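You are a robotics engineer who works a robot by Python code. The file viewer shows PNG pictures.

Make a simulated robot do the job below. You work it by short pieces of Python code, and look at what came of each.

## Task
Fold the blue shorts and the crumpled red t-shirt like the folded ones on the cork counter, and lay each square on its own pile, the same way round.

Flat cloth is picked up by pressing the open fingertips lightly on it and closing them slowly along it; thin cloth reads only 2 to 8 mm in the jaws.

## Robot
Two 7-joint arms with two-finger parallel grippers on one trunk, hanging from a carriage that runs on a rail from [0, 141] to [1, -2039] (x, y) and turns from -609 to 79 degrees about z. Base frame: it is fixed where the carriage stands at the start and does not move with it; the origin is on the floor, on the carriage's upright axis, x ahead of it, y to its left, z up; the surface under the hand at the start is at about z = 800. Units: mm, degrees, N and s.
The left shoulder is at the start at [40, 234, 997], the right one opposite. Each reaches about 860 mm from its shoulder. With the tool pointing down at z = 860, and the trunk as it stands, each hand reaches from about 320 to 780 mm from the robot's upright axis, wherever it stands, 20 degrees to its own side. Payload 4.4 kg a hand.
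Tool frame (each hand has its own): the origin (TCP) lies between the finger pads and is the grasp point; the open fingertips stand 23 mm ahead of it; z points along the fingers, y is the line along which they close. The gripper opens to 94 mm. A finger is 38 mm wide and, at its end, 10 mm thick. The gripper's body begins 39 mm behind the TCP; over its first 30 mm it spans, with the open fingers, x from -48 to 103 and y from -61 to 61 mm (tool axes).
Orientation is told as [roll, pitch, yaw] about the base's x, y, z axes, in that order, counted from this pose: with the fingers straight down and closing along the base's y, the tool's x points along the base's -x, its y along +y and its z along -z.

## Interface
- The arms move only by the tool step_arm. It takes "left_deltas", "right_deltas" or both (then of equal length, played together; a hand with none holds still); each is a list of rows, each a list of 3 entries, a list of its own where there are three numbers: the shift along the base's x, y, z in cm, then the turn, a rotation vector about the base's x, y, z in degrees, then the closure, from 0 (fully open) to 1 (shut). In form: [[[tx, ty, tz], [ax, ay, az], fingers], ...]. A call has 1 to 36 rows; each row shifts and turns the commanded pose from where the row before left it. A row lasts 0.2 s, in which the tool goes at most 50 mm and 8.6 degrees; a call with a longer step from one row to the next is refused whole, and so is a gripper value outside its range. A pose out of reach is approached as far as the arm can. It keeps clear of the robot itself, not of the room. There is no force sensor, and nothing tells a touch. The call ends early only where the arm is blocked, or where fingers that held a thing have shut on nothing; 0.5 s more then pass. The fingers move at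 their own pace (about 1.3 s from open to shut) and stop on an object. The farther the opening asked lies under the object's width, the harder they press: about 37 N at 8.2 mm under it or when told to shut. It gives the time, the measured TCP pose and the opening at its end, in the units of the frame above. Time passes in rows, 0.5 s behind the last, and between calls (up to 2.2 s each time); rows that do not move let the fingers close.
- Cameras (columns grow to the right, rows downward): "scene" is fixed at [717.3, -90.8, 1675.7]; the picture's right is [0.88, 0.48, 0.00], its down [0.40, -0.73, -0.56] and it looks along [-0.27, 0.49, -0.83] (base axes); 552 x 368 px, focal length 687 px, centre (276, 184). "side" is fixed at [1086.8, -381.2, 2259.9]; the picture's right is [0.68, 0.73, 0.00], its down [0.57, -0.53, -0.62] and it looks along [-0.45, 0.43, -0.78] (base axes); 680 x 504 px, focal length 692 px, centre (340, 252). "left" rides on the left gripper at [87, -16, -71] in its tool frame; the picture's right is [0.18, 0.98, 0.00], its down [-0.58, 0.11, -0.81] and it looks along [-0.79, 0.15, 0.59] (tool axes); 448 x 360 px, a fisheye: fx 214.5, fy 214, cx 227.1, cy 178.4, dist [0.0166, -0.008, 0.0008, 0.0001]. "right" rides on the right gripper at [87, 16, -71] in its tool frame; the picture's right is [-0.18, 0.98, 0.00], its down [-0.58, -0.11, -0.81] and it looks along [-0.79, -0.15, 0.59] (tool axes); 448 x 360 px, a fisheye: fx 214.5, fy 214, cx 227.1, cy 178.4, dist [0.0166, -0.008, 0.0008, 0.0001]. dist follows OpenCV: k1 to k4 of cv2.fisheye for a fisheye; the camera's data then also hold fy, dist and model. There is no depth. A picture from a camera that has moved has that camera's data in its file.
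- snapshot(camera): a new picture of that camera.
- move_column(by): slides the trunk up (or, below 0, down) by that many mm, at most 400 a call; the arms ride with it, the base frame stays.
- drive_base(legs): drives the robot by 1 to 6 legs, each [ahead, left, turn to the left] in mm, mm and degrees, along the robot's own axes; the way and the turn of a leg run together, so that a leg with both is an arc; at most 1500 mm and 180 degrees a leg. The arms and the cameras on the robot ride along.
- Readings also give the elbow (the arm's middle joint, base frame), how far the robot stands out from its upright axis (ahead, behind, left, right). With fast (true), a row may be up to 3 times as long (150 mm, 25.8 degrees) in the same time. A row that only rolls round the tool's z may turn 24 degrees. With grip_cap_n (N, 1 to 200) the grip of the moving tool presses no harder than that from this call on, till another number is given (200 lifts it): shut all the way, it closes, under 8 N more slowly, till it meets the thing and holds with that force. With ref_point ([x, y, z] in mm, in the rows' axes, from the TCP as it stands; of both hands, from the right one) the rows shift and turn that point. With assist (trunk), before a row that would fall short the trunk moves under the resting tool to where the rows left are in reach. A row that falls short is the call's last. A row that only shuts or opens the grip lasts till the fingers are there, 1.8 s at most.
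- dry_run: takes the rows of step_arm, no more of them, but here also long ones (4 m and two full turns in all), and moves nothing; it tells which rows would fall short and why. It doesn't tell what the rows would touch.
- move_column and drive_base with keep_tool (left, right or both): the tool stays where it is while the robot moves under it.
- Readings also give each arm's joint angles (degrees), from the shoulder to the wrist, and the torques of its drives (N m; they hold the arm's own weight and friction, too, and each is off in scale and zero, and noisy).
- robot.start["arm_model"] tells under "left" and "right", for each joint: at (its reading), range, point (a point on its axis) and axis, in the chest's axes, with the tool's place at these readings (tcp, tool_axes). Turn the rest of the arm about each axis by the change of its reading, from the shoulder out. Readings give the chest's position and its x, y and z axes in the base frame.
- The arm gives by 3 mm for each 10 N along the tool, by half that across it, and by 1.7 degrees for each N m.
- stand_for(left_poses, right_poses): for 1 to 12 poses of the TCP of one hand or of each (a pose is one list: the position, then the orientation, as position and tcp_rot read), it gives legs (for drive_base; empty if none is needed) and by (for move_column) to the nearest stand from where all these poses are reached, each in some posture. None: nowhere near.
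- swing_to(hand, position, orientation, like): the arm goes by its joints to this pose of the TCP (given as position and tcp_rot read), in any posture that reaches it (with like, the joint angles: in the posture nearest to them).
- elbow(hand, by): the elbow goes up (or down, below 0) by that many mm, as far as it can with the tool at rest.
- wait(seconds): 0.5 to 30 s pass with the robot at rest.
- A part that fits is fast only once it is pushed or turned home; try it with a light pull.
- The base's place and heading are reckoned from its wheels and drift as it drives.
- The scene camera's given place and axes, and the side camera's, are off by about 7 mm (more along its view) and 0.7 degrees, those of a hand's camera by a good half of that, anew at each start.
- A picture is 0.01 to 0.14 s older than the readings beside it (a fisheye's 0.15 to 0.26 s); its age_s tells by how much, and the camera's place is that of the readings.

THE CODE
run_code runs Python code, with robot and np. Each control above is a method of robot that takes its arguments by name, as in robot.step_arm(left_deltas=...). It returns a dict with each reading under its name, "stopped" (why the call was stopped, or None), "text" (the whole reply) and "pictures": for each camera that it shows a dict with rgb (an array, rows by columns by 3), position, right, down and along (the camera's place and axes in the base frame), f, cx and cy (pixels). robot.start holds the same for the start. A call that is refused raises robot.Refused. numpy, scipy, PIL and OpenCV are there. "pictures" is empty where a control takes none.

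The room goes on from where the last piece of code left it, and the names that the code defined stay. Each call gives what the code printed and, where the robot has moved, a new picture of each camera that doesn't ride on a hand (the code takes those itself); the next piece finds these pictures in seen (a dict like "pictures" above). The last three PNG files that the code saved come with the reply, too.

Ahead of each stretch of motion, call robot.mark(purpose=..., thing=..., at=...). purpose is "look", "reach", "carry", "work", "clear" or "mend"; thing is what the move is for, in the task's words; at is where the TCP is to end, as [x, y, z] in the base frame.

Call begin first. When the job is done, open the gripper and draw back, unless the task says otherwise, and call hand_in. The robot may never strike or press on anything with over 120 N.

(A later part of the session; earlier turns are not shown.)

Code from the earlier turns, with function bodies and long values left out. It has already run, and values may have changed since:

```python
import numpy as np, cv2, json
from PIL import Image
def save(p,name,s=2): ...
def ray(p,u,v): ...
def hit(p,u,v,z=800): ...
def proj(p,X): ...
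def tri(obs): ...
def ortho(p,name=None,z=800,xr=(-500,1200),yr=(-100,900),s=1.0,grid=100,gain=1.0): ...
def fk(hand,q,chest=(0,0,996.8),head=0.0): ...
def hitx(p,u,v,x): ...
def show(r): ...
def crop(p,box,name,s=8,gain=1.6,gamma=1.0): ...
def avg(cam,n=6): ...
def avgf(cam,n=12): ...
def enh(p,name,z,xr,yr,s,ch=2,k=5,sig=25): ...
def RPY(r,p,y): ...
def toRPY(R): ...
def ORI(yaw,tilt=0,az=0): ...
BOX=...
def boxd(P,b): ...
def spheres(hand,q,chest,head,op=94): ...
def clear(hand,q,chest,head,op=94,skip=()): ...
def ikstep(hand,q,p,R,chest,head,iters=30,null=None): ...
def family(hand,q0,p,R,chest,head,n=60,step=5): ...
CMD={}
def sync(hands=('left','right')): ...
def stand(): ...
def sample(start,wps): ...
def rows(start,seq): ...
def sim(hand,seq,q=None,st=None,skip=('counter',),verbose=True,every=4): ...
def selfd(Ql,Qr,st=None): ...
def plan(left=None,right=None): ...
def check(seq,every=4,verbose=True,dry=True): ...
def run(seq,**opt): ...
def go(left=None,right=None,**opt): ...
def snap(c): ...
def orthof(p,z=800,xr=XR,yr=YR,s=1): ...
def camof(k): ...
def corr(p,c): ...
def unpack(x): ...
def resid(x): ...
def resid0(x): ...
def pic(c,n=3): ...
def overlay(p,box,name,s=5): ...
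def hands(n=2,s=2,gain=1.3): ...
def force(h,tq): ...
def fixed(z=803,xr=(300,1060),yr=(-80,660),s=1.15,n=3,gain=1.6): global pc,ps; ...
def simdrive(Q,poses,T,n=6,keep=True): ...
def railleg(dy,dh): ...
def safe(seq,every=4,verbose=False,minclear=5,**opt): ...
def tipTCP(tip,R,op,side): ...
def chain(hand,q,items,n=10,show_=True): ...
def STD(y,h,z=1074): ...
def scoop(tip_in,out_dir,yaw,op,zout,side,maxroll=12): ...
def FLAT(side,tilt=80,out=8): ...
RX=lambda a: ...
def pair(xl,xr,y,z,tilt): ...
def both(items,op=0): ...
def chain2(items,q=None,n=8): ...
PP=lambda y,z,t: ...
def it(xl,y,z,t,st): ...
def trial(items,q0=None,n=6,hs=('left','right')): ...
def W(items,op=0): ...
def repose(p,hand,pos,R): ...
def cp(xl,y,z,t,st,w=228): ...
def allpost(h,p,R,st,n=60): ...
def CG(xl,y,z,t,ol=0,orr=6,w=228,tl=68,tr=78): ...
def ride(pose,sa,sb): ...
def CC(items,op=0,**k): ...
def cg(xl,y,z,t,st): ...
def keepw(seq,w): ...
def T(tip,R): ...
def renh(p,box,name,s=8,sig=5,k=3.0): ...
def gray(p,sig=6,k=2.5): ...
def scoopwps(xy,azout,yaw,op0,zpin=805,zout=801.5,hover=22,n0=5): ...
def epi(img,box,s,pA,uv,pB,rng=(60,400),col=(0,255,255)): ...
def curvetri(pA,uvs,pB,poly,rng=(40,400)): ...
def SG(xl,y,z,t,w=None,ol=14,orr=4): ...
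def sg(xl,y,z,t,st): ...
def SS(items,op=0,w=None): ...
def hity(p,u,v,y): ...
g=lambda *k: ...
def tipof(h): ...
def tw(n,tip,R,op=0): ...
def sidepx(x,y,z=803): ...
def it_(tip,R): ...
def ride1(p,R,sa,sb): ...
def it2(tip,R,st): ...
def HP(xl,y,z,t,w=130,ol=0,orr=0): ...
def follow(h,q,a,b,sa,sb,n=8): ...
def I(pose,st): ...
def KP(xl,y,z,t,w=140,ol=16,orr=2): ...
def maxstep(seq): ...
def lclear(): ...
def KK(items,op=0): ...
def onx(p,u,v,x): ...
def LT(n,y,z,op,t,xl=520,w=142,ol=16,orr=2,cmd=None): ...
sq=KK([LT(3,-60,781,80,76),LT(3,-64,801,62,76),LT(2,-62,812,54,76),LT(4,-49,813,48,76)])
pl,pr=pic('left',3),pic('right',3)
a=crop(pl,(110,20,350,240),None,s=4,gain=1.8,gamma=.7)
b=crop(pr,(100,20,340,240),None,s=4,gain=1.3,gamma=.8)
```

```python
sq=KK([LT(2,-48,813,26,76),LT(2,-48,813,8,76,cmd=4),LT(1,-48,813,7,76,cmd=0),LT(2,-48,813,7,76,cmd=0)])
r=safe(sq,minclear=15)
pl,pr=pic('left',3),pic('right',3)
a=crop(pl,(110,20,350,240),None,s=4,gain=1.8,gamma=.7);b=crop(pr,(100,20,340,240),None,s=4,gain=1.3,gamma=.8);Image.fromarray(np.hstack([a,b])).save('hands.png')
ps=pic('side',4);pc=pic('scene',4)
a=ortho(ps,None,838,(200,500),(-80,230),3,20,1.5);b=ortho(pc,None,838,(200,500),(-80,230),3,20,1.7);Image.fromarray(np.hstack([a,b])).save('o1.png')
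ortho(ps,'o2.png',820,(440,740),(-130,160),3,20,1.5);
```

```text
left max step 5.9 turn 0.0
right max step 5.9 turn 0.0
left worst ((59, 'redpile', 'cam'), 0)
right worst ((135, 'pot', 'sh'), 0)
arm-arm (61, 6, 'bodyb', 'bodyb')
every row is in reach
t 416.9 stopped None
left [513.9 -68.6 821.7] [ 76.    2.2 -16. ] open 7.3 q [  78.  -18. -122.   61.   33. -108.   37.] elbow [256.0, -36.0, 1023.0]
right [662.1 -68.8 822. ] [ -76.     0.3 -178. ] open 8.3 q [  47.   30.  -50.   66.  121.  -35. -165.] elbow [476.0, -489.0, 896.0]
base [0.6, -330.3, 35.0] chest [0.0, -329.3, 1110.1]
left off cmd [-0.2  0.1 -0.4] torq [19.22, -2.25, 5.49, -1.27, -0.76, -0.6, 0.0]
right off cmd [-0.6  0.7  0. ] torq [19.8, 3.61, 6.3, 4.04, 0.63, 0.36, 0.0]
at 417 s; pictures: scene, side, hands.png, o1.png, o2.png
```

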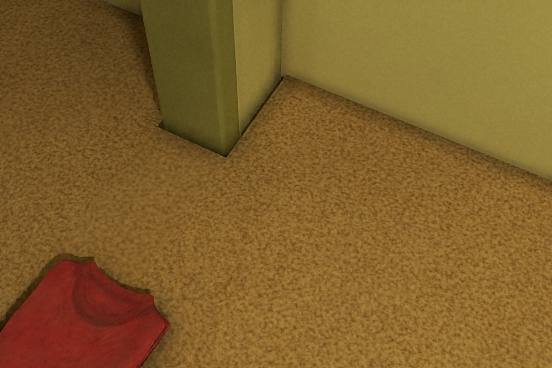

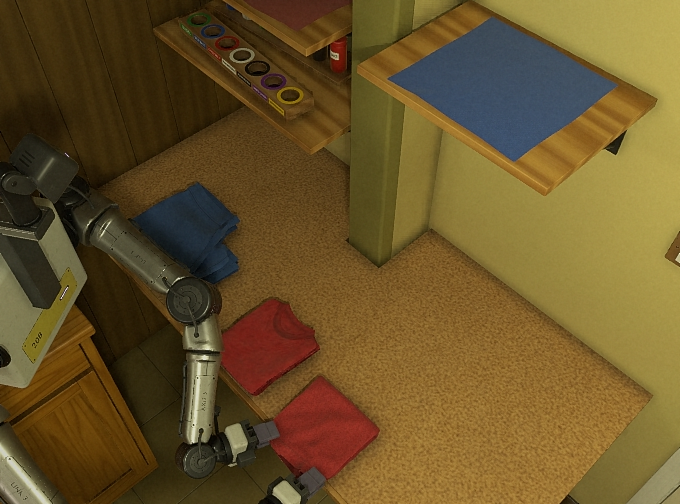

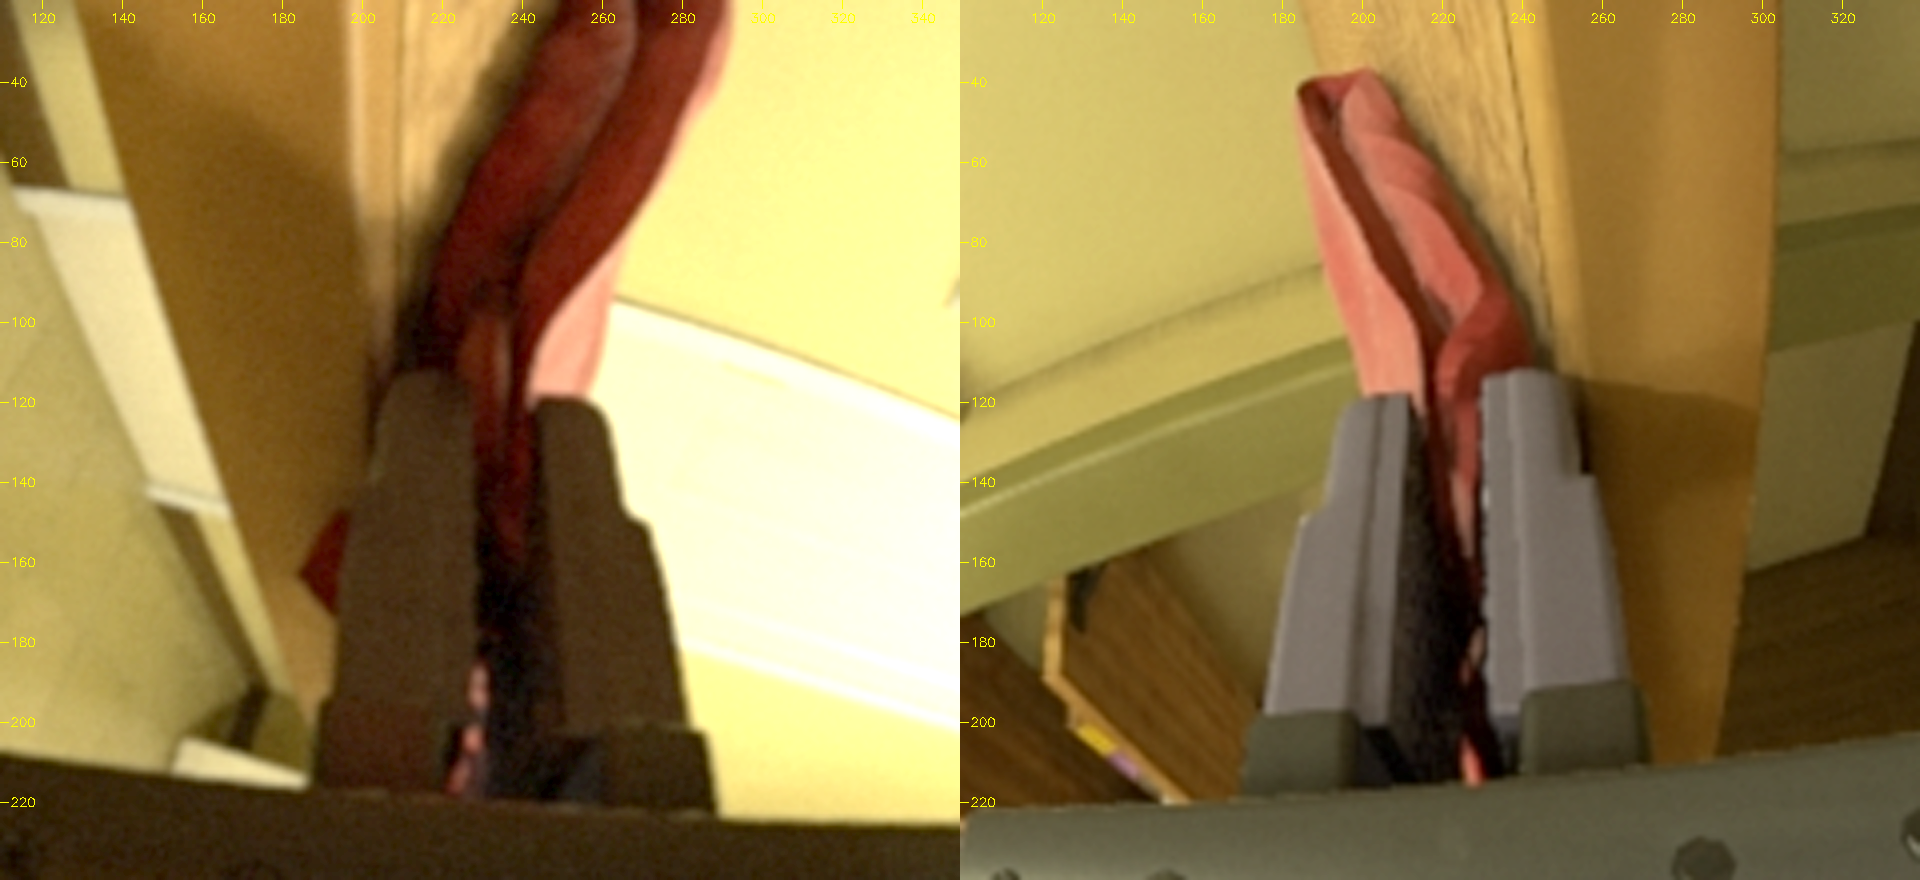

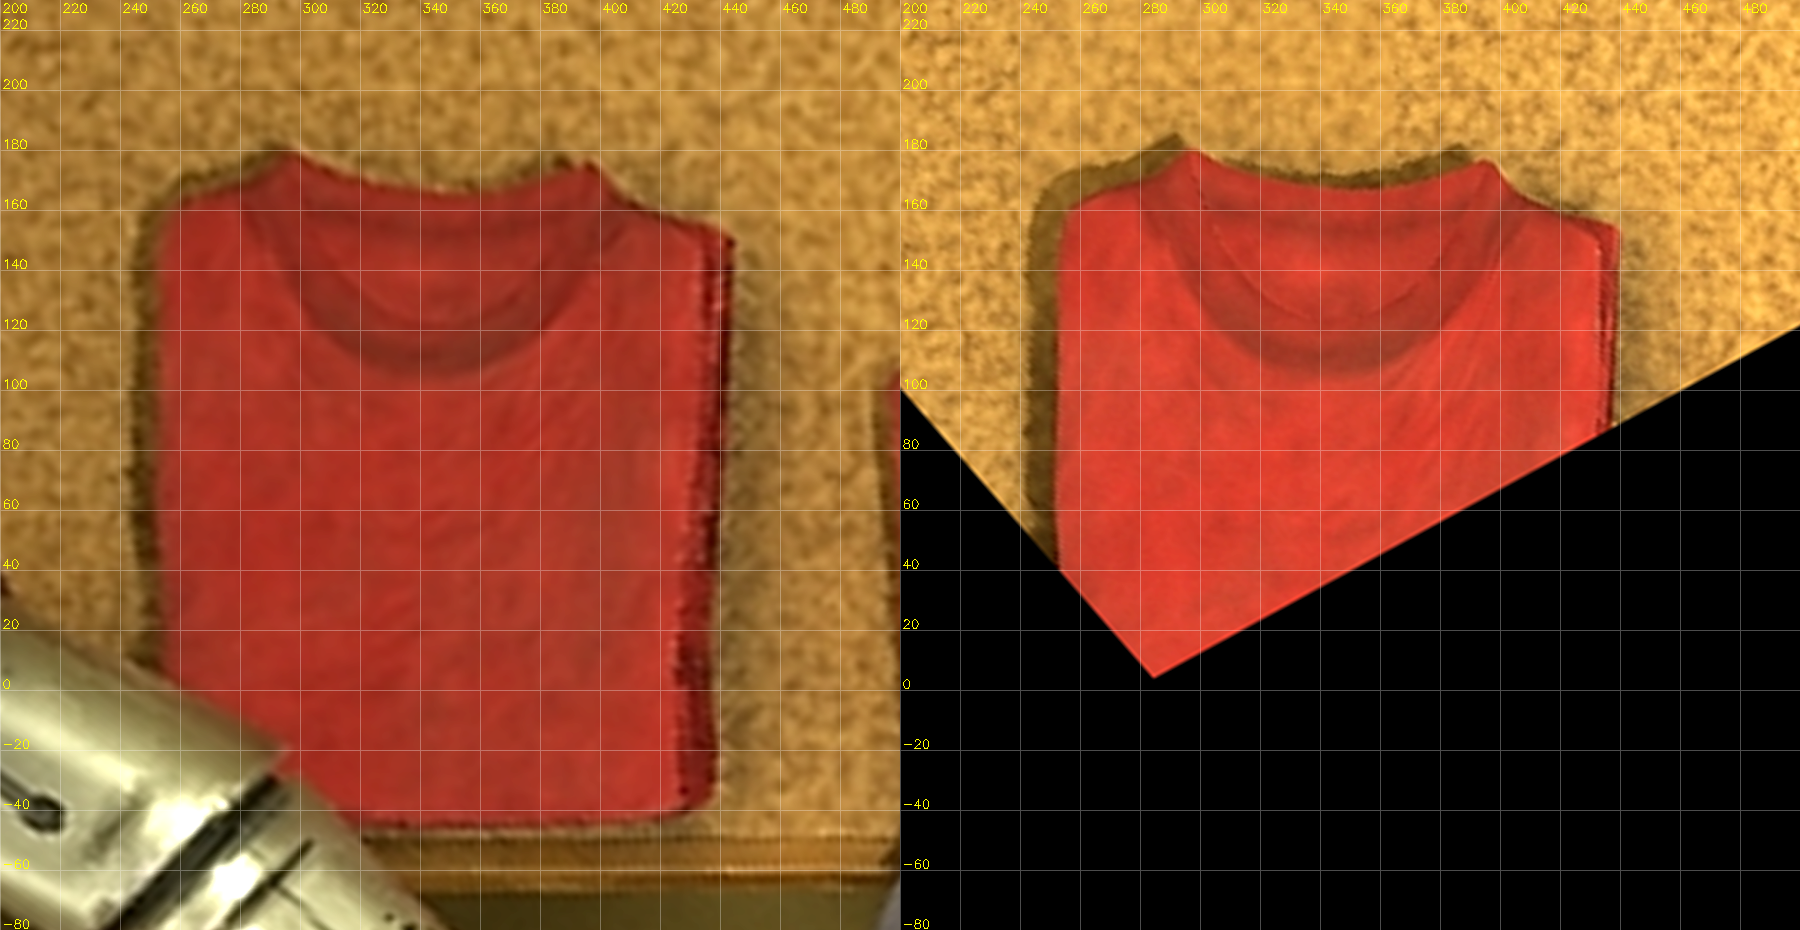

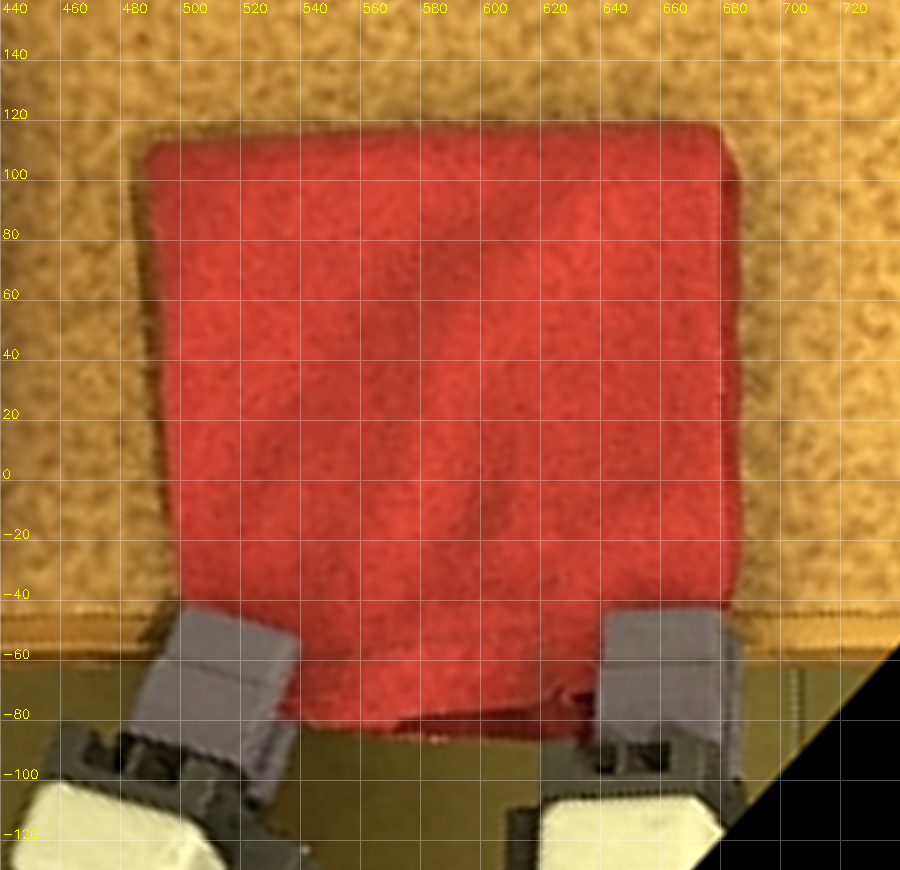

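```python
BOX['redpile']=([248,-42,800],[436,182,842])
s=stand();cur=(tuple(CMD['left'][:2]),tuple(CMD['right'][:2]))
K=lambda xl,y,z,t:KP(xl,y,z,t,142,16,2)
items=[I(cur,s),I(K(520,-35,915,52),s),I(K(520,-20,1010,26),s),I(K(470,-22,1042,14),s),I(K(272,-32,1042,0),s)]
out=chain2(items);q2={h:out[h][-1] for h in out}
for S4 in (STD(-200,35,1110),STD(-225,39,1110),STD(-240,43,1110)):
    print('----',S4)
    it4=[I(K(272,-32,1042,0),s),I(K(272,-32,1042,0),S4),I(K(272,-15,1000,-6),S4),I(K(272,55,950,-20),S4),I(K(272,124,868,-33),S4),I(K(272,168,900,-33),S4)]
    for i,h in enumerate(('left','right')): chain(h,q2[h],[(t_[i][0],t_[i][1],t_[2]) for t_ in it4],8)
```

```text
left
  start [  78.  -18. -122.   61.   33. -108.   37.] 0 0
   [514. -52. 929.] [  89.   -5. -102.   78.   46. -105.   34.] el [ 239.   44. 1096.] err 0 (52, 'redpile', 'cam')
   [ 514.  -29. 1030.] [  93.    4.  -84.   80.   62. -101.   27.] el [ 210.   94. 1132.] err 0 (116, 'redpile', 'cam')
   [ 464.  -27. 1064.] [  92.   11.  -75.   91.   72. -103.   32.] el [ 178.  136. 1130.] err 0 (142, 'shelfL', 'elbow')
   [ 266.  -32. 1064.] [  84.   33.  -62.  130.   90. -104.   53.] el [  62.  223. 1092.] err 0 (68, 'shelfL', 'elbow')
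right
  start [  47.   30.  -50.   66.  121.  -35. -165.] 0 0
   [663. -53. 929.] [  74.   36.  -75.   74.  100.  -44. -121.] el [ 533. -479. 1028.] err 0 (135, 'pot', 'sh')
   [ 663.  -30. 1031.] [  93.   23.  -83.   58.   99.  -74. -112.] el [ 527. -393. 1131.] err 0 (135, 'pot', 'sh')
   [ 613.  -28. 1064.] [  99.   20.  -87.   61.   99.  -86. -104.] el [ 517. -373. 1167.] err 0 (135, 'pot', 'sh')
   [ 415.  -32. 1065.] [103.  15. -89.  89. 104. -94. -71.] el [ 501. -347. 1195.] err 0 (135, 'pot', 'sh')
arm-arm (61, 0, 'bodyb', 'bodyb')
arm-arm (61, 0, 'bodyb', 'bodyb')
arm-arm (61, 0, 'bodyb', 'bodyb')
arm-arm (61, 0, 'bodyb', 'bodyb')
arm-arm (61, 0, 'bodyb', 'bodyb')
---- (array([   0., -200., 1110.]), 35)
  start [  84.   33.  -62.  130.   90. -104.   53.] 0 0
   [ 266.  -32. 1064.] [  89.   13.  -67.  131.   89. -105.   75.] el [ 170.  275. 1115.] err 0 (11, 'shelfL', 'elbow')
   [ 266.  -12. 1022.] [  81.   19.  -68.  134.   84. -100.   71.] el [ 138.  301. 1066.] err 0 (12, 'shelfL', 'elbow')
   [266.  63. 971.] [ 67.  37. -63. 132.  84. -86.  52.] el [  26.  351. 1002.] err 0 (42, 'shelfL', 'elbow')
   [266. 136. 886.] [ 53.  48. -60. 122.  90. -72.  27.] el [-68. 357. 959.] err 0 (51, 'redpile', 'body')
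   [266. 180. 918.] [ 56.  51. -57. 118.  97. -76.  22.] el [-79. 367. 981.] err 0 (57, 'redpile', 'body')
  start [103.  15. -89.  89. 104. -94. -71.] 0 0
   [ 415.  -32. 1065.] [104.  34. -88. 114. 107. -94. -65.] el [ 532. -337. 1193.] err 0 (145, 'pot', 'sh')
   [ 415.  -13. 1023.] [101.  29. -92. 109. 105. -95. -65.] el [ 531. -303. 1177.] err 0 (201, 'cab', 'sh')
   [415.  63. 972.] [  97.   12.  -98.   88.  106. -102.  -70.] el [ 499. -198. 1154.] err 0 (149, 'redpile', 'body')
   [415. 137. 887.] [  89.   -7. -106.   55.  104. -109.  -84.] el [ 423.  -95. 1093.] err 0 (54, 'redpile', 'body')
   [415. 181. 919.] [  90.  -18. -108.   34.  104. -113.  -94.] el [ 366.  -50. 1101.] err 0 (60, 'redpile', 'body')
---- (array([   0., -225., 1110.]), 39)
  start [  84.   33.  -62.  130.   90. -104.   53.] 0 0
   [ 266.  -32. 1064.] [  88.   14.  -67.  129.   89. -104.   68.] el [ 132.  264. 1110.] err 0 (23, 'shelfL', 'elbow')
   [ 266.  -12. 1022.] [ 81.  20. -68. 131.  84. -99.  64.] el [ 100.  286. 1063.] err 0 (24, 'shelfL', 'elbow')
   [266.  63. 971.] [ 68.  35. -63. 128.  86. -86.  45.] el [  -2.  323. 1000.] err 0 (50, 'shelfL', 'elbow')
   [266. 136. 886.] [ 54.  44. -60. 116.  93. -75.  21.] el [-81. 323. 955.] err 0 (34, 'bluepile', 'elbow')
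   [266. 180. 918.] [ 58.  46. -57. 111.  99. -79.  16.] el [-87. 332. 976.] err 0 (37, 'bluepile', 'elbow')
  start [103.  15. -89.  89. 104. -94. -71.] 0 0
   [ 415.  -32. 1065.] [105.  35. -88. 113. 107. -94. -63.] el [ 542. -333. 1192.] err 0 (145, 'pot', 'sh')
   [ 415.  -13. 1023.] [101.  31. -92. 108. 105. -95. -64.] el [ 539. -300. 1176.] err 0 (203, 'cab', 'sh')
   [415.  63. 972.] [  97.   14.  -98.   86.  106. -102.  -70.] el [ 503. -197. 1152.] err 0 (149, 'redpile', 'body')
   [415. 137. 887.] [  88.   -6. -105.   51.  104. -110.  -84.] el [ 421.  -95. 1091.] err 0 (54, 'redpile', 'body')
   [415. 181. 919.] [  90.  -19. -111.   26.  107. -114.  -98.] el [ 350.  -48. 1097.] err 0 (60, 'redpile', 'body')
---- (array([   0., -240., 1110.]), 43)
  start [  84.   33.  -62.  130.   90. -104.   53.] 0 0
   [ 266.  -32. 1064.] [  88.   13.  -67.  127.   88. -104.   62.] el [ 104.  252. 1107.] err 0 (35, 'shelfL', 'elbow')
   [ 266.  -12. 1022.] [ 80.  18. -68. 128.  84. -98.  58.] el [  73.  271. 1061.] err 0 (36, 'shelfL', 'elbow')
   [266.  63. 971.] [ 68.  32. -63. 123.  87. -87.  40.] el [ -20.  301. 1000.] err 0 (58, 'shelfL', 'elbow')
   [266. 136. 886.] [ 56.  40. -61. 110.  94. -78.  17.] el [-87. 296. 951.] err 0 (18, 'bluepile', 'elbow')
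   [266. 180. 918.] [ 59.  41. -58. 106.  99. -82.  13.] el [-91. 306. 972.] err 0 (21, 'bluepile', 'elbow')
  start [103.  15. -89.  89. 104. -94. -71.] 0 0
   [ 415.  -32. 1065.] [105.  38. -89. 114. 107. -94. -61.] el [ 552. -329. 1191.] err 0 (146, 'pot', 'sh')
   [ 415.  -13. 1023.] [102.  34. -92. 109. 105. -95. -62.] el [ 549. -296. 1175.] err 0 (205, 'cab', 'sh')
   [415.  63. 972.] [  97.   17.  -98.   87.  106. -102.  -68.] el [ 511. -195. 1151.] err 0 (149, 'redpile', 'body')
   [415. 137. 887.] [  88.   -3. -105.   52.  104. -110.  -83.] el [ 428.  -95. 1091.] err 0 (54, 'redpile', 'body')
   [415. 181. 919.] [  90.  -15. -110.   28.  107. -114.  -96.] el [ 360.  -50. 1099.] err 0 (60, 'redpile', 'body')
at 417 s; pictures: none, as the robot has not moved
```

```python
def KL(items,op=0): return KK([(i[0],i[1],i[2],i[3],i[4],142,16,2,i[5] if len(i)>5 else op) for i in items])
robot.mark(purpose='carry',thing='red t-shirt',at=[414,-26,1063])
sq=KL([(6,520,-36,905,54),(6,520,-20,1000,28),(4,490,-22,1040,15),(11,272,-26,1040,0)])
r=safe(sq,minclear=20);print(lclear())
pl,pr=pic('left',3),pic('right',3);ps=pic('side',3)
a=crop(pl,(60,0,400,220),None,s=2.8,gain=1.3,gamma=.8);b=crop(pr,(60,0,400,220),None,s=2.8,gain=1.3,gamma=.8);Image.fromarray(np.hstack([a,b])).save('hands.png')
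crop(ps,(140,220,340,420),'c.png',s=5,gain=1.7);
```

```text
left max step 25.9 turn 4.3
right max step 25.9 turn 4.3
left worst ((52, 'redpile', 'cam'), 1)
right worst ((135, 'pot', 'sh'), 0)
arm-arm (61, 26, 'bodyb', 'bodyb')
every row is in reach
t 422.8 stopped None
left [ 266.   -25.6 1061.9] [  1.  -14.6  -6.1] open 7.1 q [ 89.  36. -68. 130.  91. -99.  52.] elbow [47.0, 231.0, 1117.0]
right [ 413.9  -25.6 1062.4] [  -0.2   -2.1 -179.5] open 8.2 q [102.  14. -88.  88. 104. -94. -71.] elbow [499.0, -342.0, 1190.0]
base [0.6, -330.3, 35.0] chest [0.0, -329.2, 1109.5]
left off cmd [-0.1  0.1 -0.3] torq [15.75, 0.55, 7.38, -1.37, -0.17, 0.2, 0.06]
right off cmd [-0.8  0.4 -0.6] torq [20.23, 0.18, 8.2, -2.38, 0.13, -0.05, 0.0]
[(52, 'shelfL', 'elbow'), (178, 'bluepile', 'elbow')]
at 423 s; pictures: scene, side, hands.png, c.png
```

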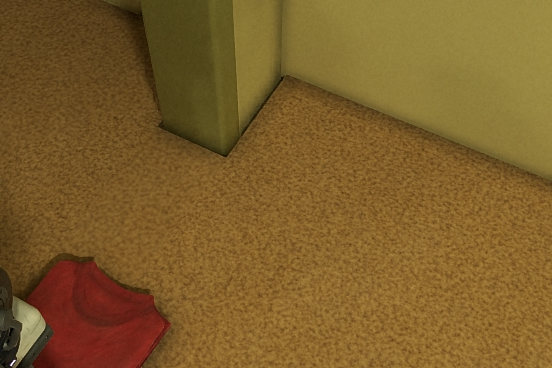

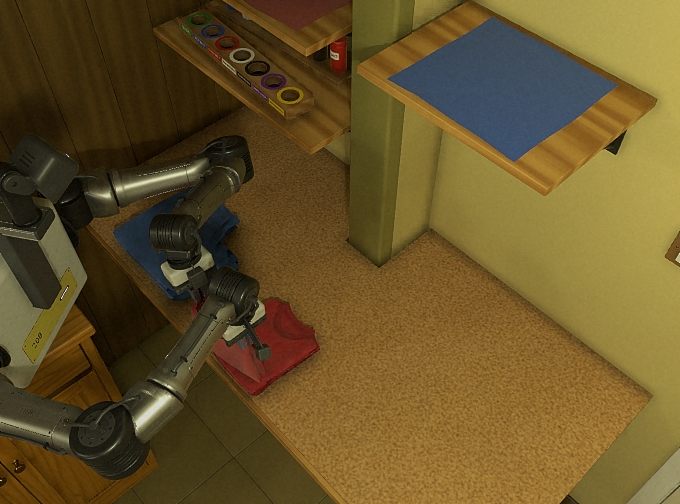

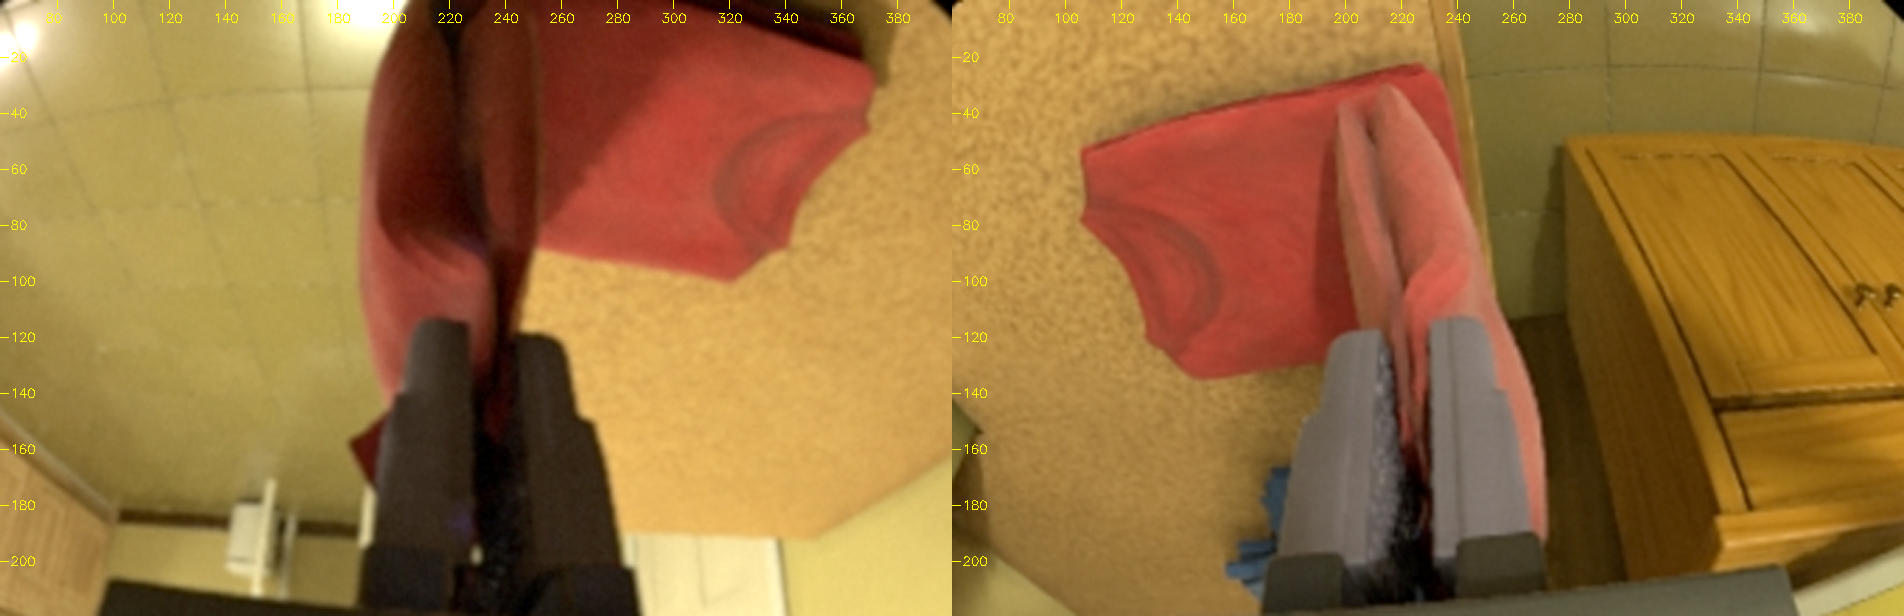

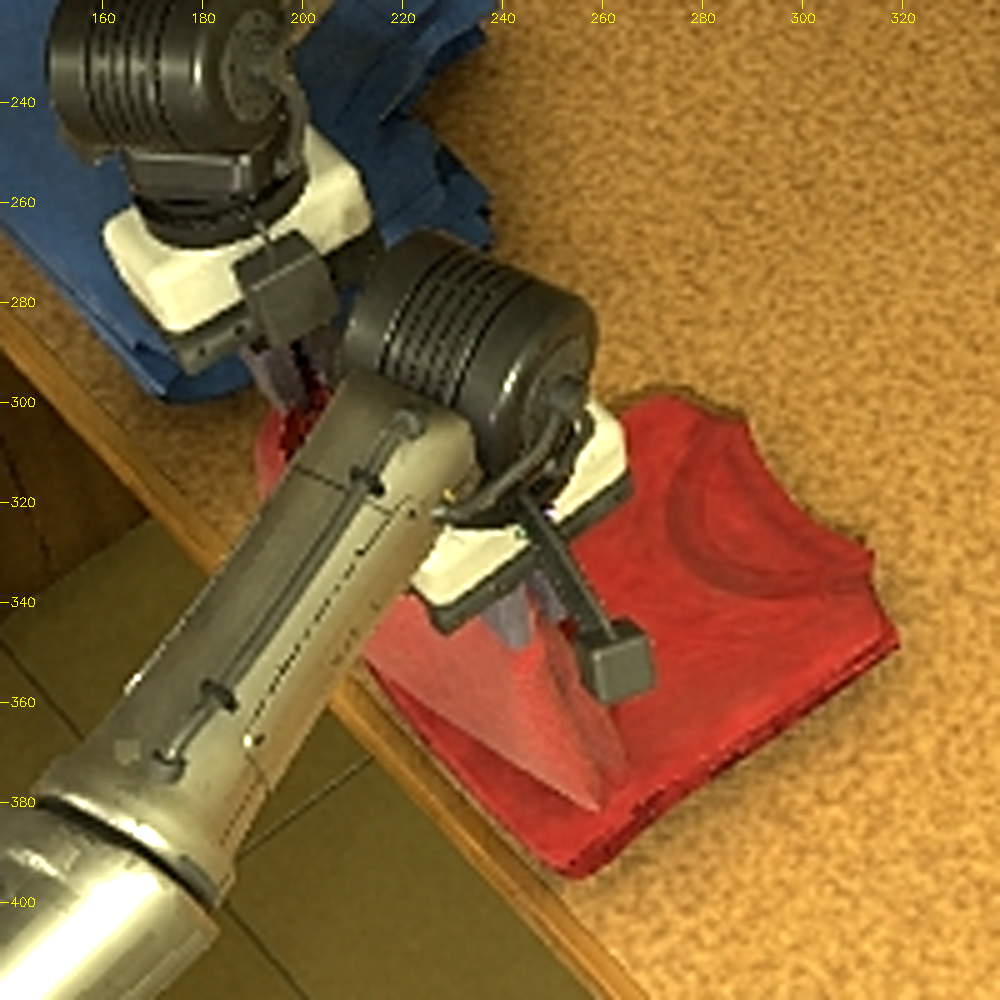

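```python
print(tri([(ps,259.3,381.7),(pr,214.5,30)]),tri([(ps,265,374),(pr,199,37)]))
for z in (875,885): print(z,hit(ps,259.3,381.7,z).round(),hit(ps,213,351,z).round(),hit(pr,214.5,30,z).round(),hit(pr,199,37,z).round())
a=ortho(pr,None,841,(220,470),(-80,200),3,20,1.1);b=ortho(pl,None,841,(220,470),(-80,200),3,20,1.1);Image.fromarray(np.hstack([a,b])).save('o1.png')
```

```text
(array([428. , -14.7, 863.9]), [0.5, 0.5]) (array([425.7,   4.2, 872.9]), [0.3, 0.3])
875 [433. -18. 875.] [299. -47. 875.] [431. -15. 875.] [426.   4. 875.]
885 [438. -21. 885.] [305. -50. 885.] [434. -17. 885.] [429.   2. 885.]
at 423 s; pictures: o1.png
```

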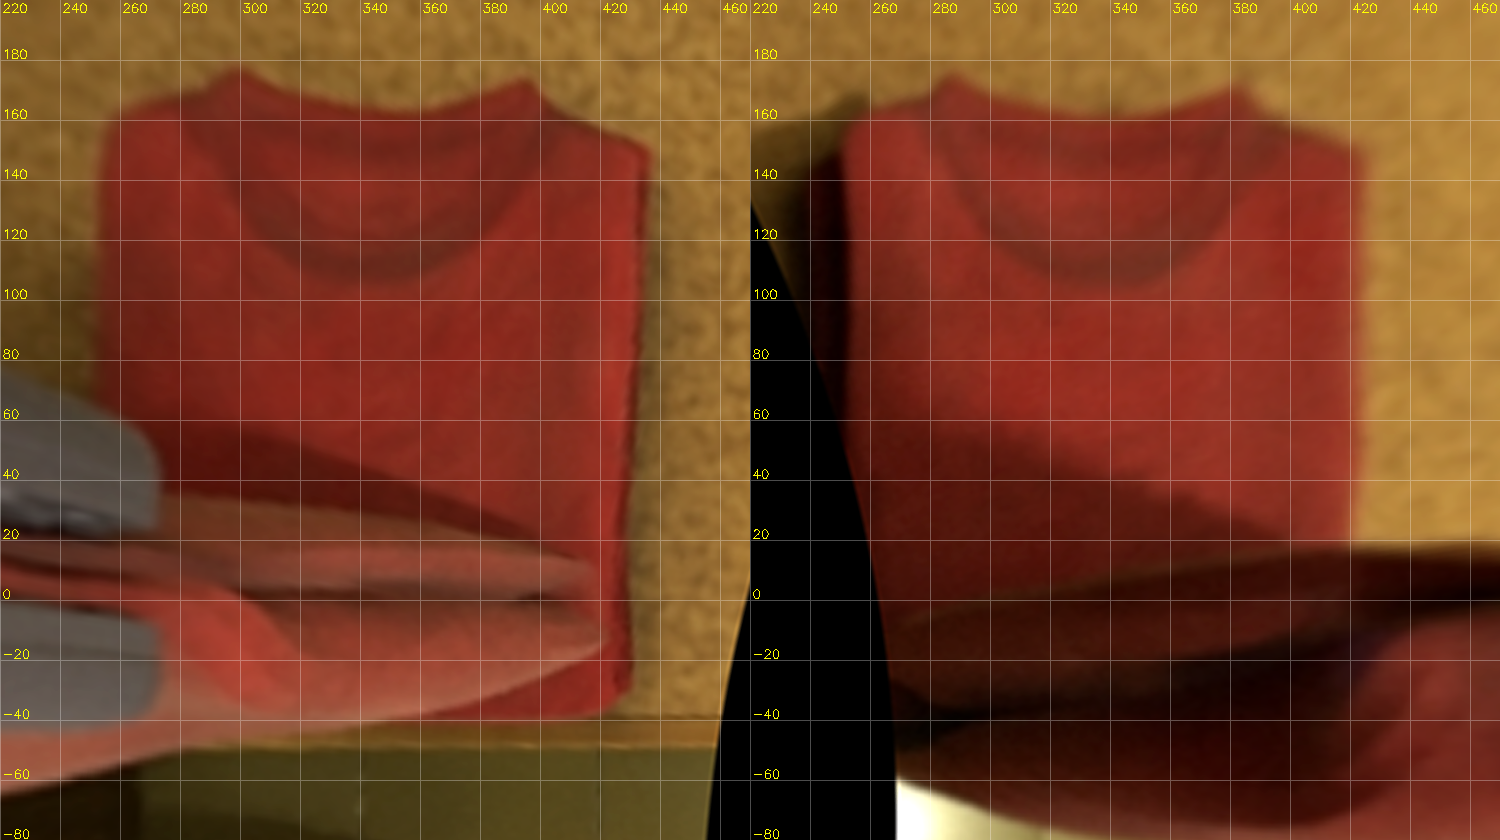

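```python
def KD(items,op=0):
    L=[];R_=[]
    for i in items:
        n,xc,y,z,t,d=i[:6];o=i[6] if len(i)>6 else op;w=np.sqrt(142**2-(2*d)**2)
        a,b=KP(xc-w/2,y,z,t,w,16,2);L.append((n,a[0]+[0,d,0],a[1],o));R_.append((n,b[0]-[0,d,0],b[1],o))
    sq=plan(left=L,right=R_);maxstep(sq);return sq
robot.mark(purpose='carry',thing='red t-shirt',at=[414,45,975])
sq=KD([(5,344,-28,1024,0,14),(3,344,-25,1006,-3,13),(4,344,6,979,-11,9),(4,343,42,954,-18,5)])
r=safe(sq,minclear=20);print(lclear())
pl,pr=pic('left',3),pic('right',3);ps=pic('side',3)
a=crop(pl,(60,0,400,220),None,s=2.8,gain=1.3,gamma=.8);b=crop(pr,(60,0,400,220),None,s=2.8,gain=1.3,gamma=.8);Image.fromarray(np.hstack([a,b])).save('hands.png')
crop(ps,(160,240,340,420),'c.png',s=5,gain=1.7)
a=ortho(pr,None,850,(220,470),(-80,200),3,20,1.1);b=ortho(pl,None,850,(220,470),(-80,200),3,20,1.1);Image.fromarray(np.hstack([a,b])).save('o1.png')
```

```text
left max step 13.3 turn 2.0
right max step 15.4 turn 2.0
left worst ((52, 'shelfL', 'elbow'), 0)
right worst ((135, 'pot', 'sh'), 0)
arm-arm (60, 1, 'bodyb', 'bodyb')
every row is in reach
t 426.7 stopped None
left [266.9  53.9 974.2] [-17.5 -16.   -1.3] open 7.1 q [ 72.  51. -65. 123.  92. -82.  30.] elbow [-55.0, 252.0, 1042.0]
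right [414.2  44.1 976.1] [  17.9   -2.2 -180. ] open 8.2 q [  96.   -6.  -96.   58.  103. -104.  -83.] elbow [431.0, -233.0, 1142.0]
base [0.6, -330.3, 35.0] chest [0.1, -329.4, 1110.2]
left off cmd [ 0.6 -0.3 -0.9] torq [15.67, 3.04, 7.69, 1.07, -0.03, 0.42, 0.11]
right off cmd [-0.4 -0.   0.2] torq [22.35, 1.27, 6.48, -1.91, 0.07, -0.27, 0.11]
[(80, 'shelfL', 'elbow'), (102, 'bluepile', 'elbow')]
at 428 s; pictures: scene, side, hands.png, c.png, o1.png
```

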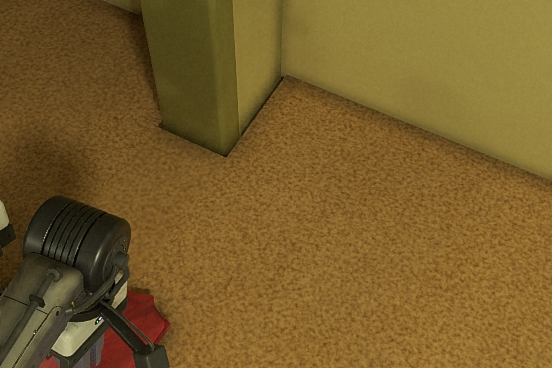

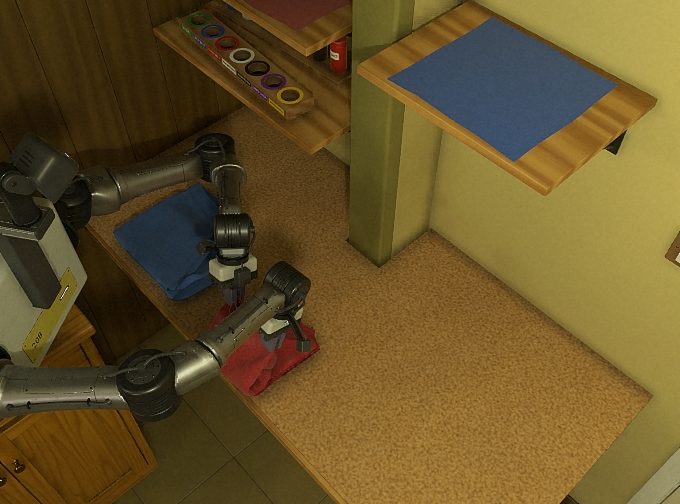

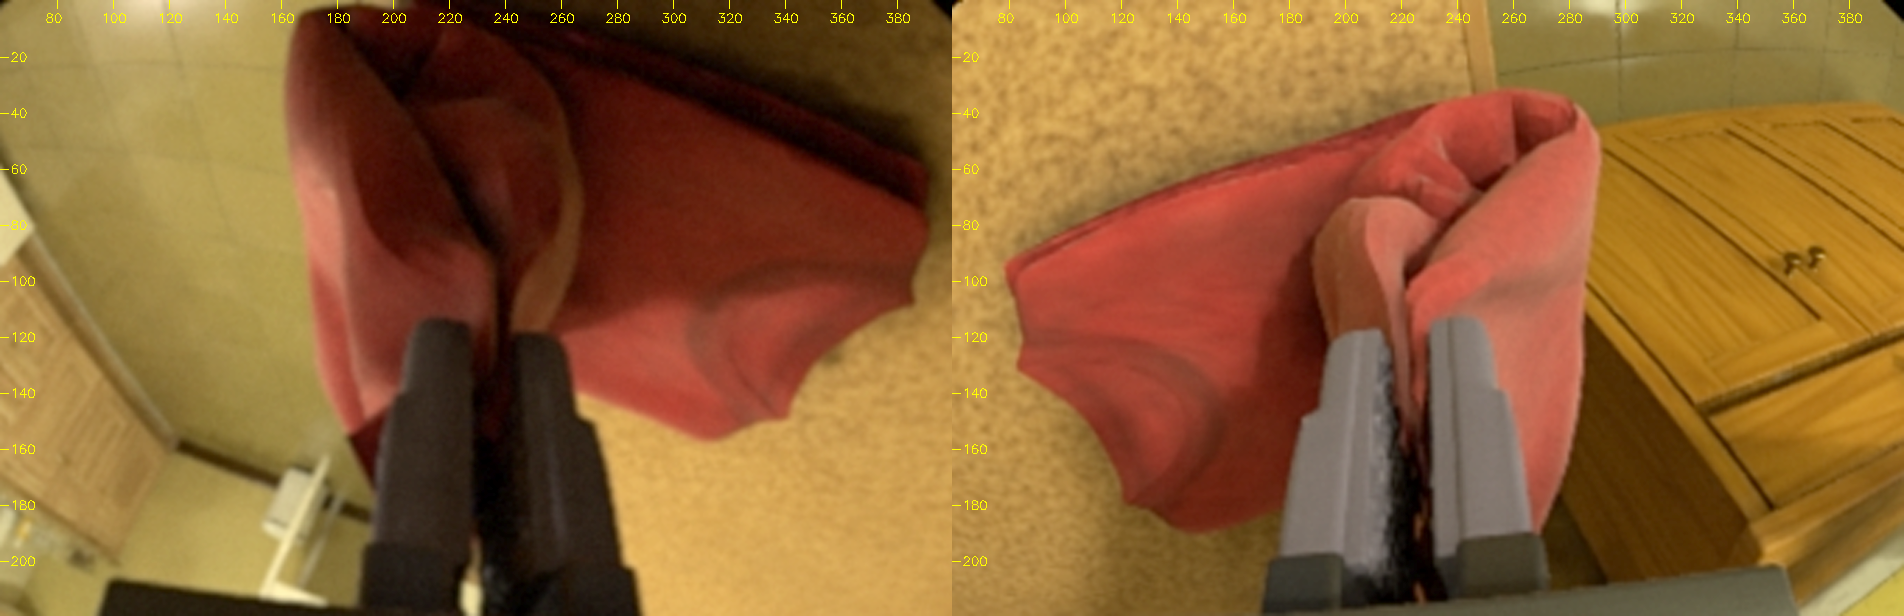

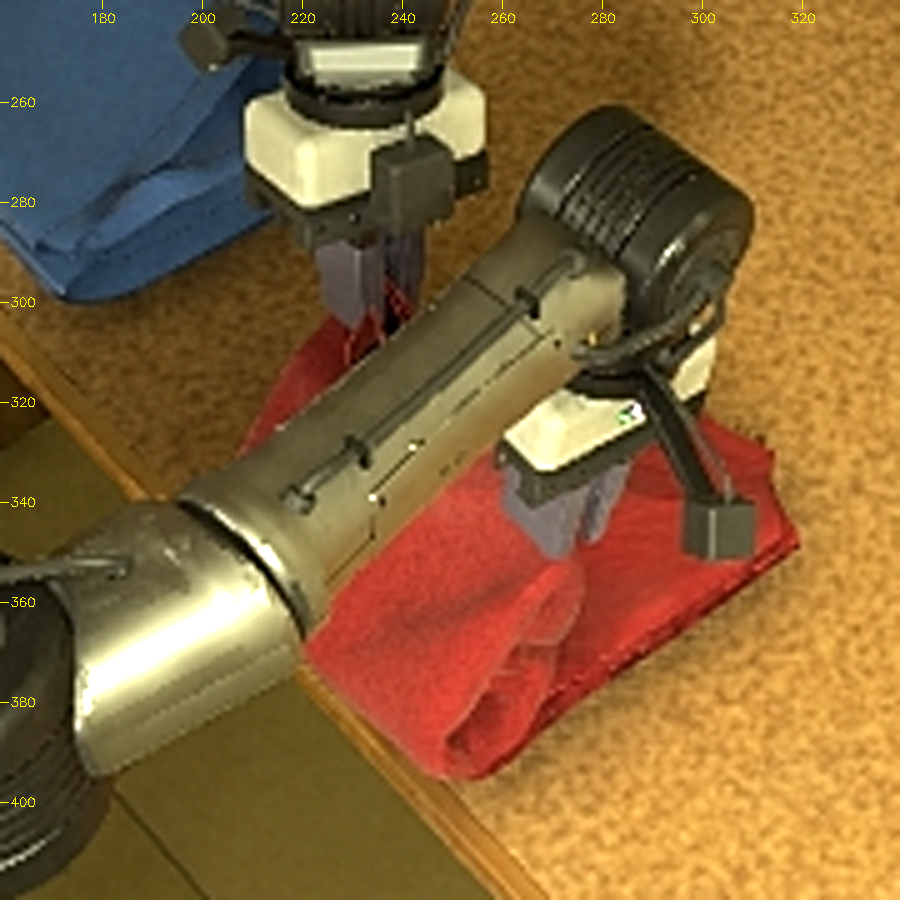

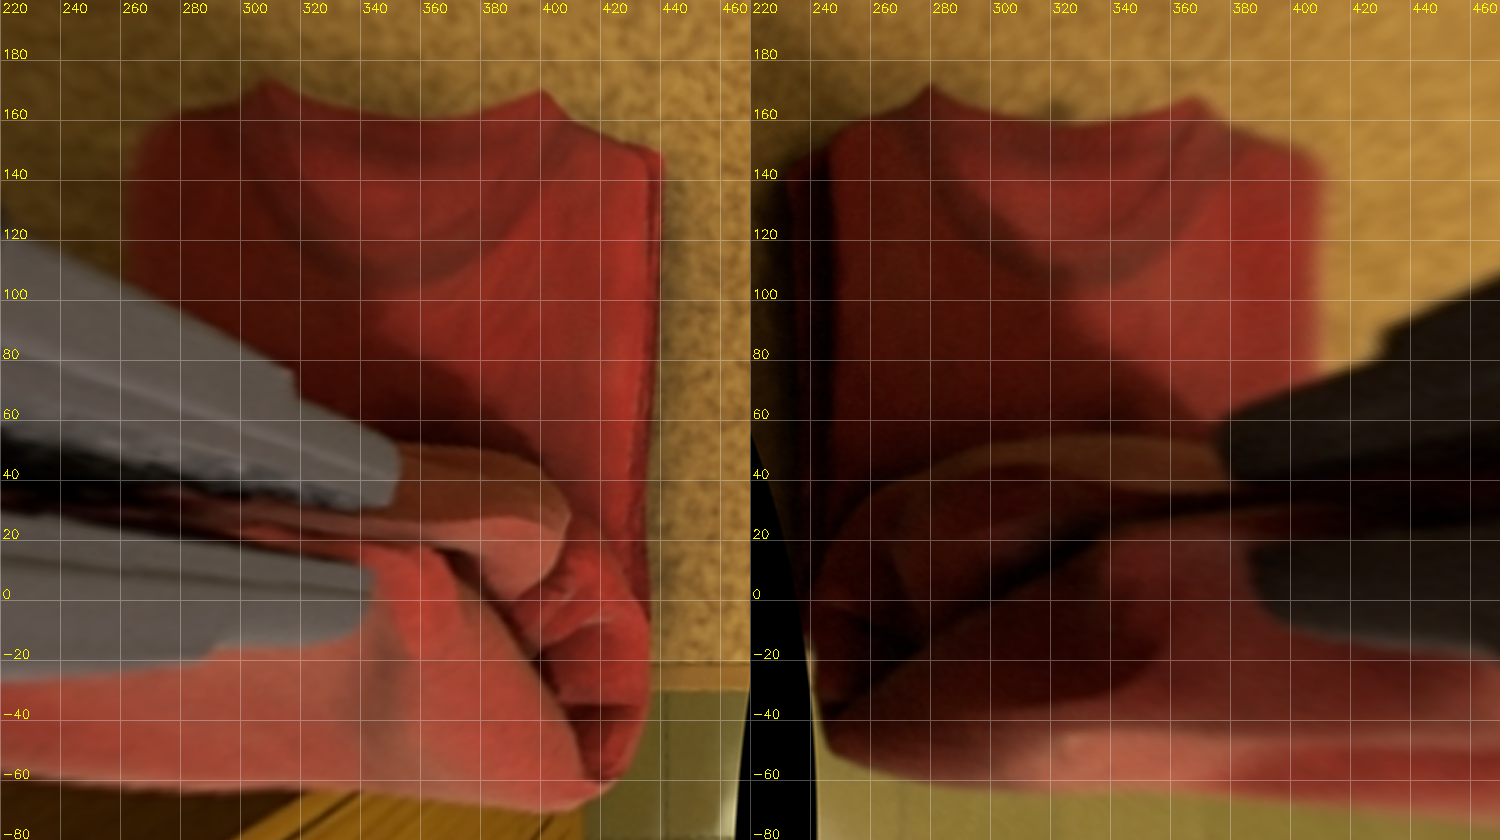

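```python
s=stand();S4=STD(-218,38,s[0][2]);cur=(tuple(CMD['left'][:2]),tuple(CMD['right'][:2]))
o=chain2([I(cur,s),I(cur,S4),I(K(272,90,920,-26),S4),I(K(272,126,868,-33),S4),I(K(272,168,900,-33),S4)])
robot.mark(purpose='carry',thing='red t-shirt',at=[414,45,975])
if clear('left',o['left'][1],*S4,30,('counter',))[0][0]>35:
    r=show(robot.drive_base(legs=[railleg(-218-s[0][1],38-s[1])],keep_tool='both'));sync();print(lclear())
```

```text
left
  start [ 72.  51. -65. 123.  93. -82.  30.] 0 0
   [266.  54. 975.] [ 74.  36. -70. 130.  86. -83.  50.] el [  13.  337. 1032.] err 0 (63, 'shelfL', 'elbow')
   [266. 100. 940.] [ 67.  43. -68. 125.  90. -76.  36.] el [ -42.  345. 1005.] err 0 (68, 'shelfL', 'elbow')
   [266. 138. 886.] [ 59.  47. -67. 117.  94. -70.  22.] el [-78. 342. 979.] err 0 (52, 'redpile', 'body')
   [266. 180. 918.] [ 62.  50. -64. 113. 101. -74.  17.] el [-88. 349. 999.] err 0 (58, 'redpile', 'body')
right
  start [  96.   -6.  -97.   57.  103. -105.  -83.] 0 0
   [415.  44. 976.] [  97.   17.  -96.   92.  105. -102.  -68.] el [ 514. -218. 1150.] err 0 (145, 'pot', 'sh')
   [415. 100. 941.] [  93.    5. -100.   73.  105. -107.  -75.] el [ 473. -149. 1128.] err 0 (111, 'redpile', 'body')
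   [415. 139. 887.] [  88.   -7. -104.   51.  102. -110.  -84.] el [ 420.  -94. 1089.] err 0 (55, 'redpile', 'body')
   [415. 181. 919.] [  90.  -19. -109.   29.  105. -114.  -96.] el [ 357.  -49. 1098.] err 0 (61, 'redpile', 'body')
arm-arm (61, 0, 'bodyb', 'bodyb')
arm-arm (61, 0, 'bodyb', 'bodyb')
arm-arm (61, 0, 'bodyb', 'bodyb')
arm-arm (61, 0, 'bodyb', 'bodyb')
arm-arm (61, 0, 'bodyb', 'bodyb')
t 431.5 stopped None
left [266.7  53.3 975. ] [-17.9 -16.2  -1.1] open 7.1 q [ 74.  36. -70. 130.  86. -82.  50.] elbow [13.0, 337.0, 1034.0]
right [414.1  43.3 975.3] [ 18.   -1.9 180. ] open 8.2 q [  98.   17.  -97.   92.  106. -101.  -68.] elbow [513.0, -219.0, 1154.0]
base [-3.0, -219.5, 37.9] chest [0.0, -218.5, 1108.7]
[(63, 'shelfL', 'elbow'), (110, 'bluepile', 'elbow')]
at 432 s; pictures: scene, side
```

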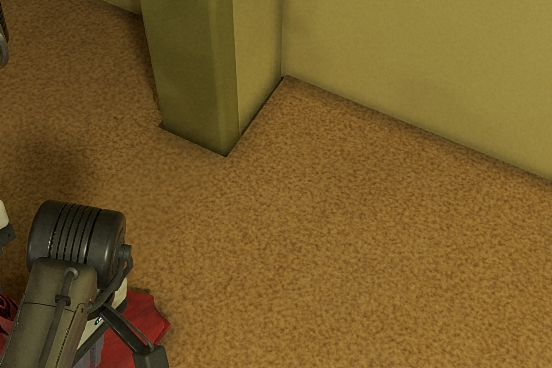

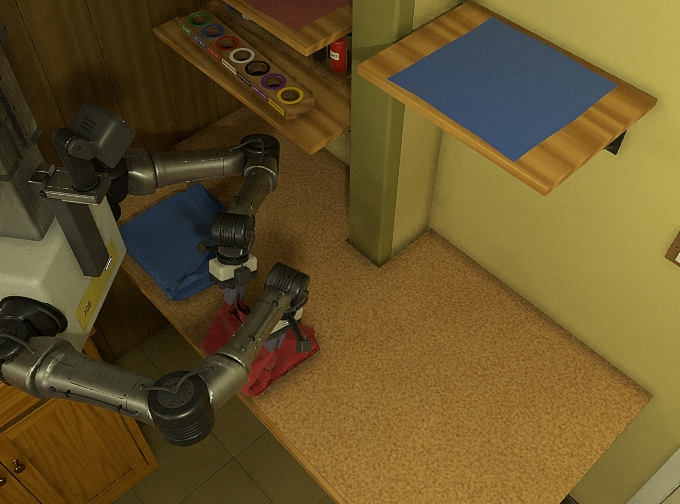

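```python
robot.mark(purpose='carry',thing='red t-shirt',at=[414,131,905])
sq=KD([(4,343,84,932,-25,4),(5,343,118,886,-32,2.5)])
r=safe(sq,minclear=20);print(lclear())
pl,pr=pic('left',3),pic('right',3);ps=pic('side',3)
a=crop(pl,(60,0,400,220),None,s=2.8,gain=1.3,gamma=.8);b=crop(pr,(60,0,400,220),None,s=2.8,gain=1.3,gamma=.8);Image.fromarray(np.hstack([a,b])).save('hands.png')
crop(ps,(160,240,340,420),'c.png',s=5,gain=1.7)
a=ortho(pr,None,850,(220,470),(-80,200),2.5,20,1.1);b=ortho(pl,None,850,(220,470),(-80,200),2.5,20,1.3);c=ortho(ps,None,850,(220,470),(-80,200),2.5,20,1.5);Image.fromarray(np.hstack([a,b,c])).save('o1.png')
```

```text
left max step 14.5 turn 1.7
right max step 15.0 turn 1.7
left worst ((67, 'shelfL', 'elbow'), 0)
right worst ((70, 'redpile', 'body'), 8)
arm-arm (60, 0, 'bodyb', 'bodyb')
every row is in reach
t 435.0 stopped None
left [265.7 133.1 904.7] [-32.3 -15.6   2.7] open 7.1 q [ 61.  47. -67. 119.  95. -71.  25.] elbow [-73.0, 344.0, 987.0]
right [413.9 128.2 905.1] [ 31.8  -2.1 179.6] open 8.2 q [  93.   -5. -110.   58.  110. -106.  -83.] elbow [432.0, -104.0, 1121.0]
base [-3.0, -219.4, 37.9] chest [-0.3, -218.2, 1109.4]
left off cmd [-0.5  0.6  0. ] torq [15.53, 3.55, 7.69, 2.5, 0.24, 0.5, 0.1]
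right off cmd [-0.8  0.5 -0.4] torq [22.28, 0.47, 5.57, -2.58, 0.14, -0.55, 0.05]
[(69, 'redpile', 'body'), (73, 'bluepile', 'elbow')]
at 438 s; pictures: scene, side, hands.png, c.png, o1.png
```

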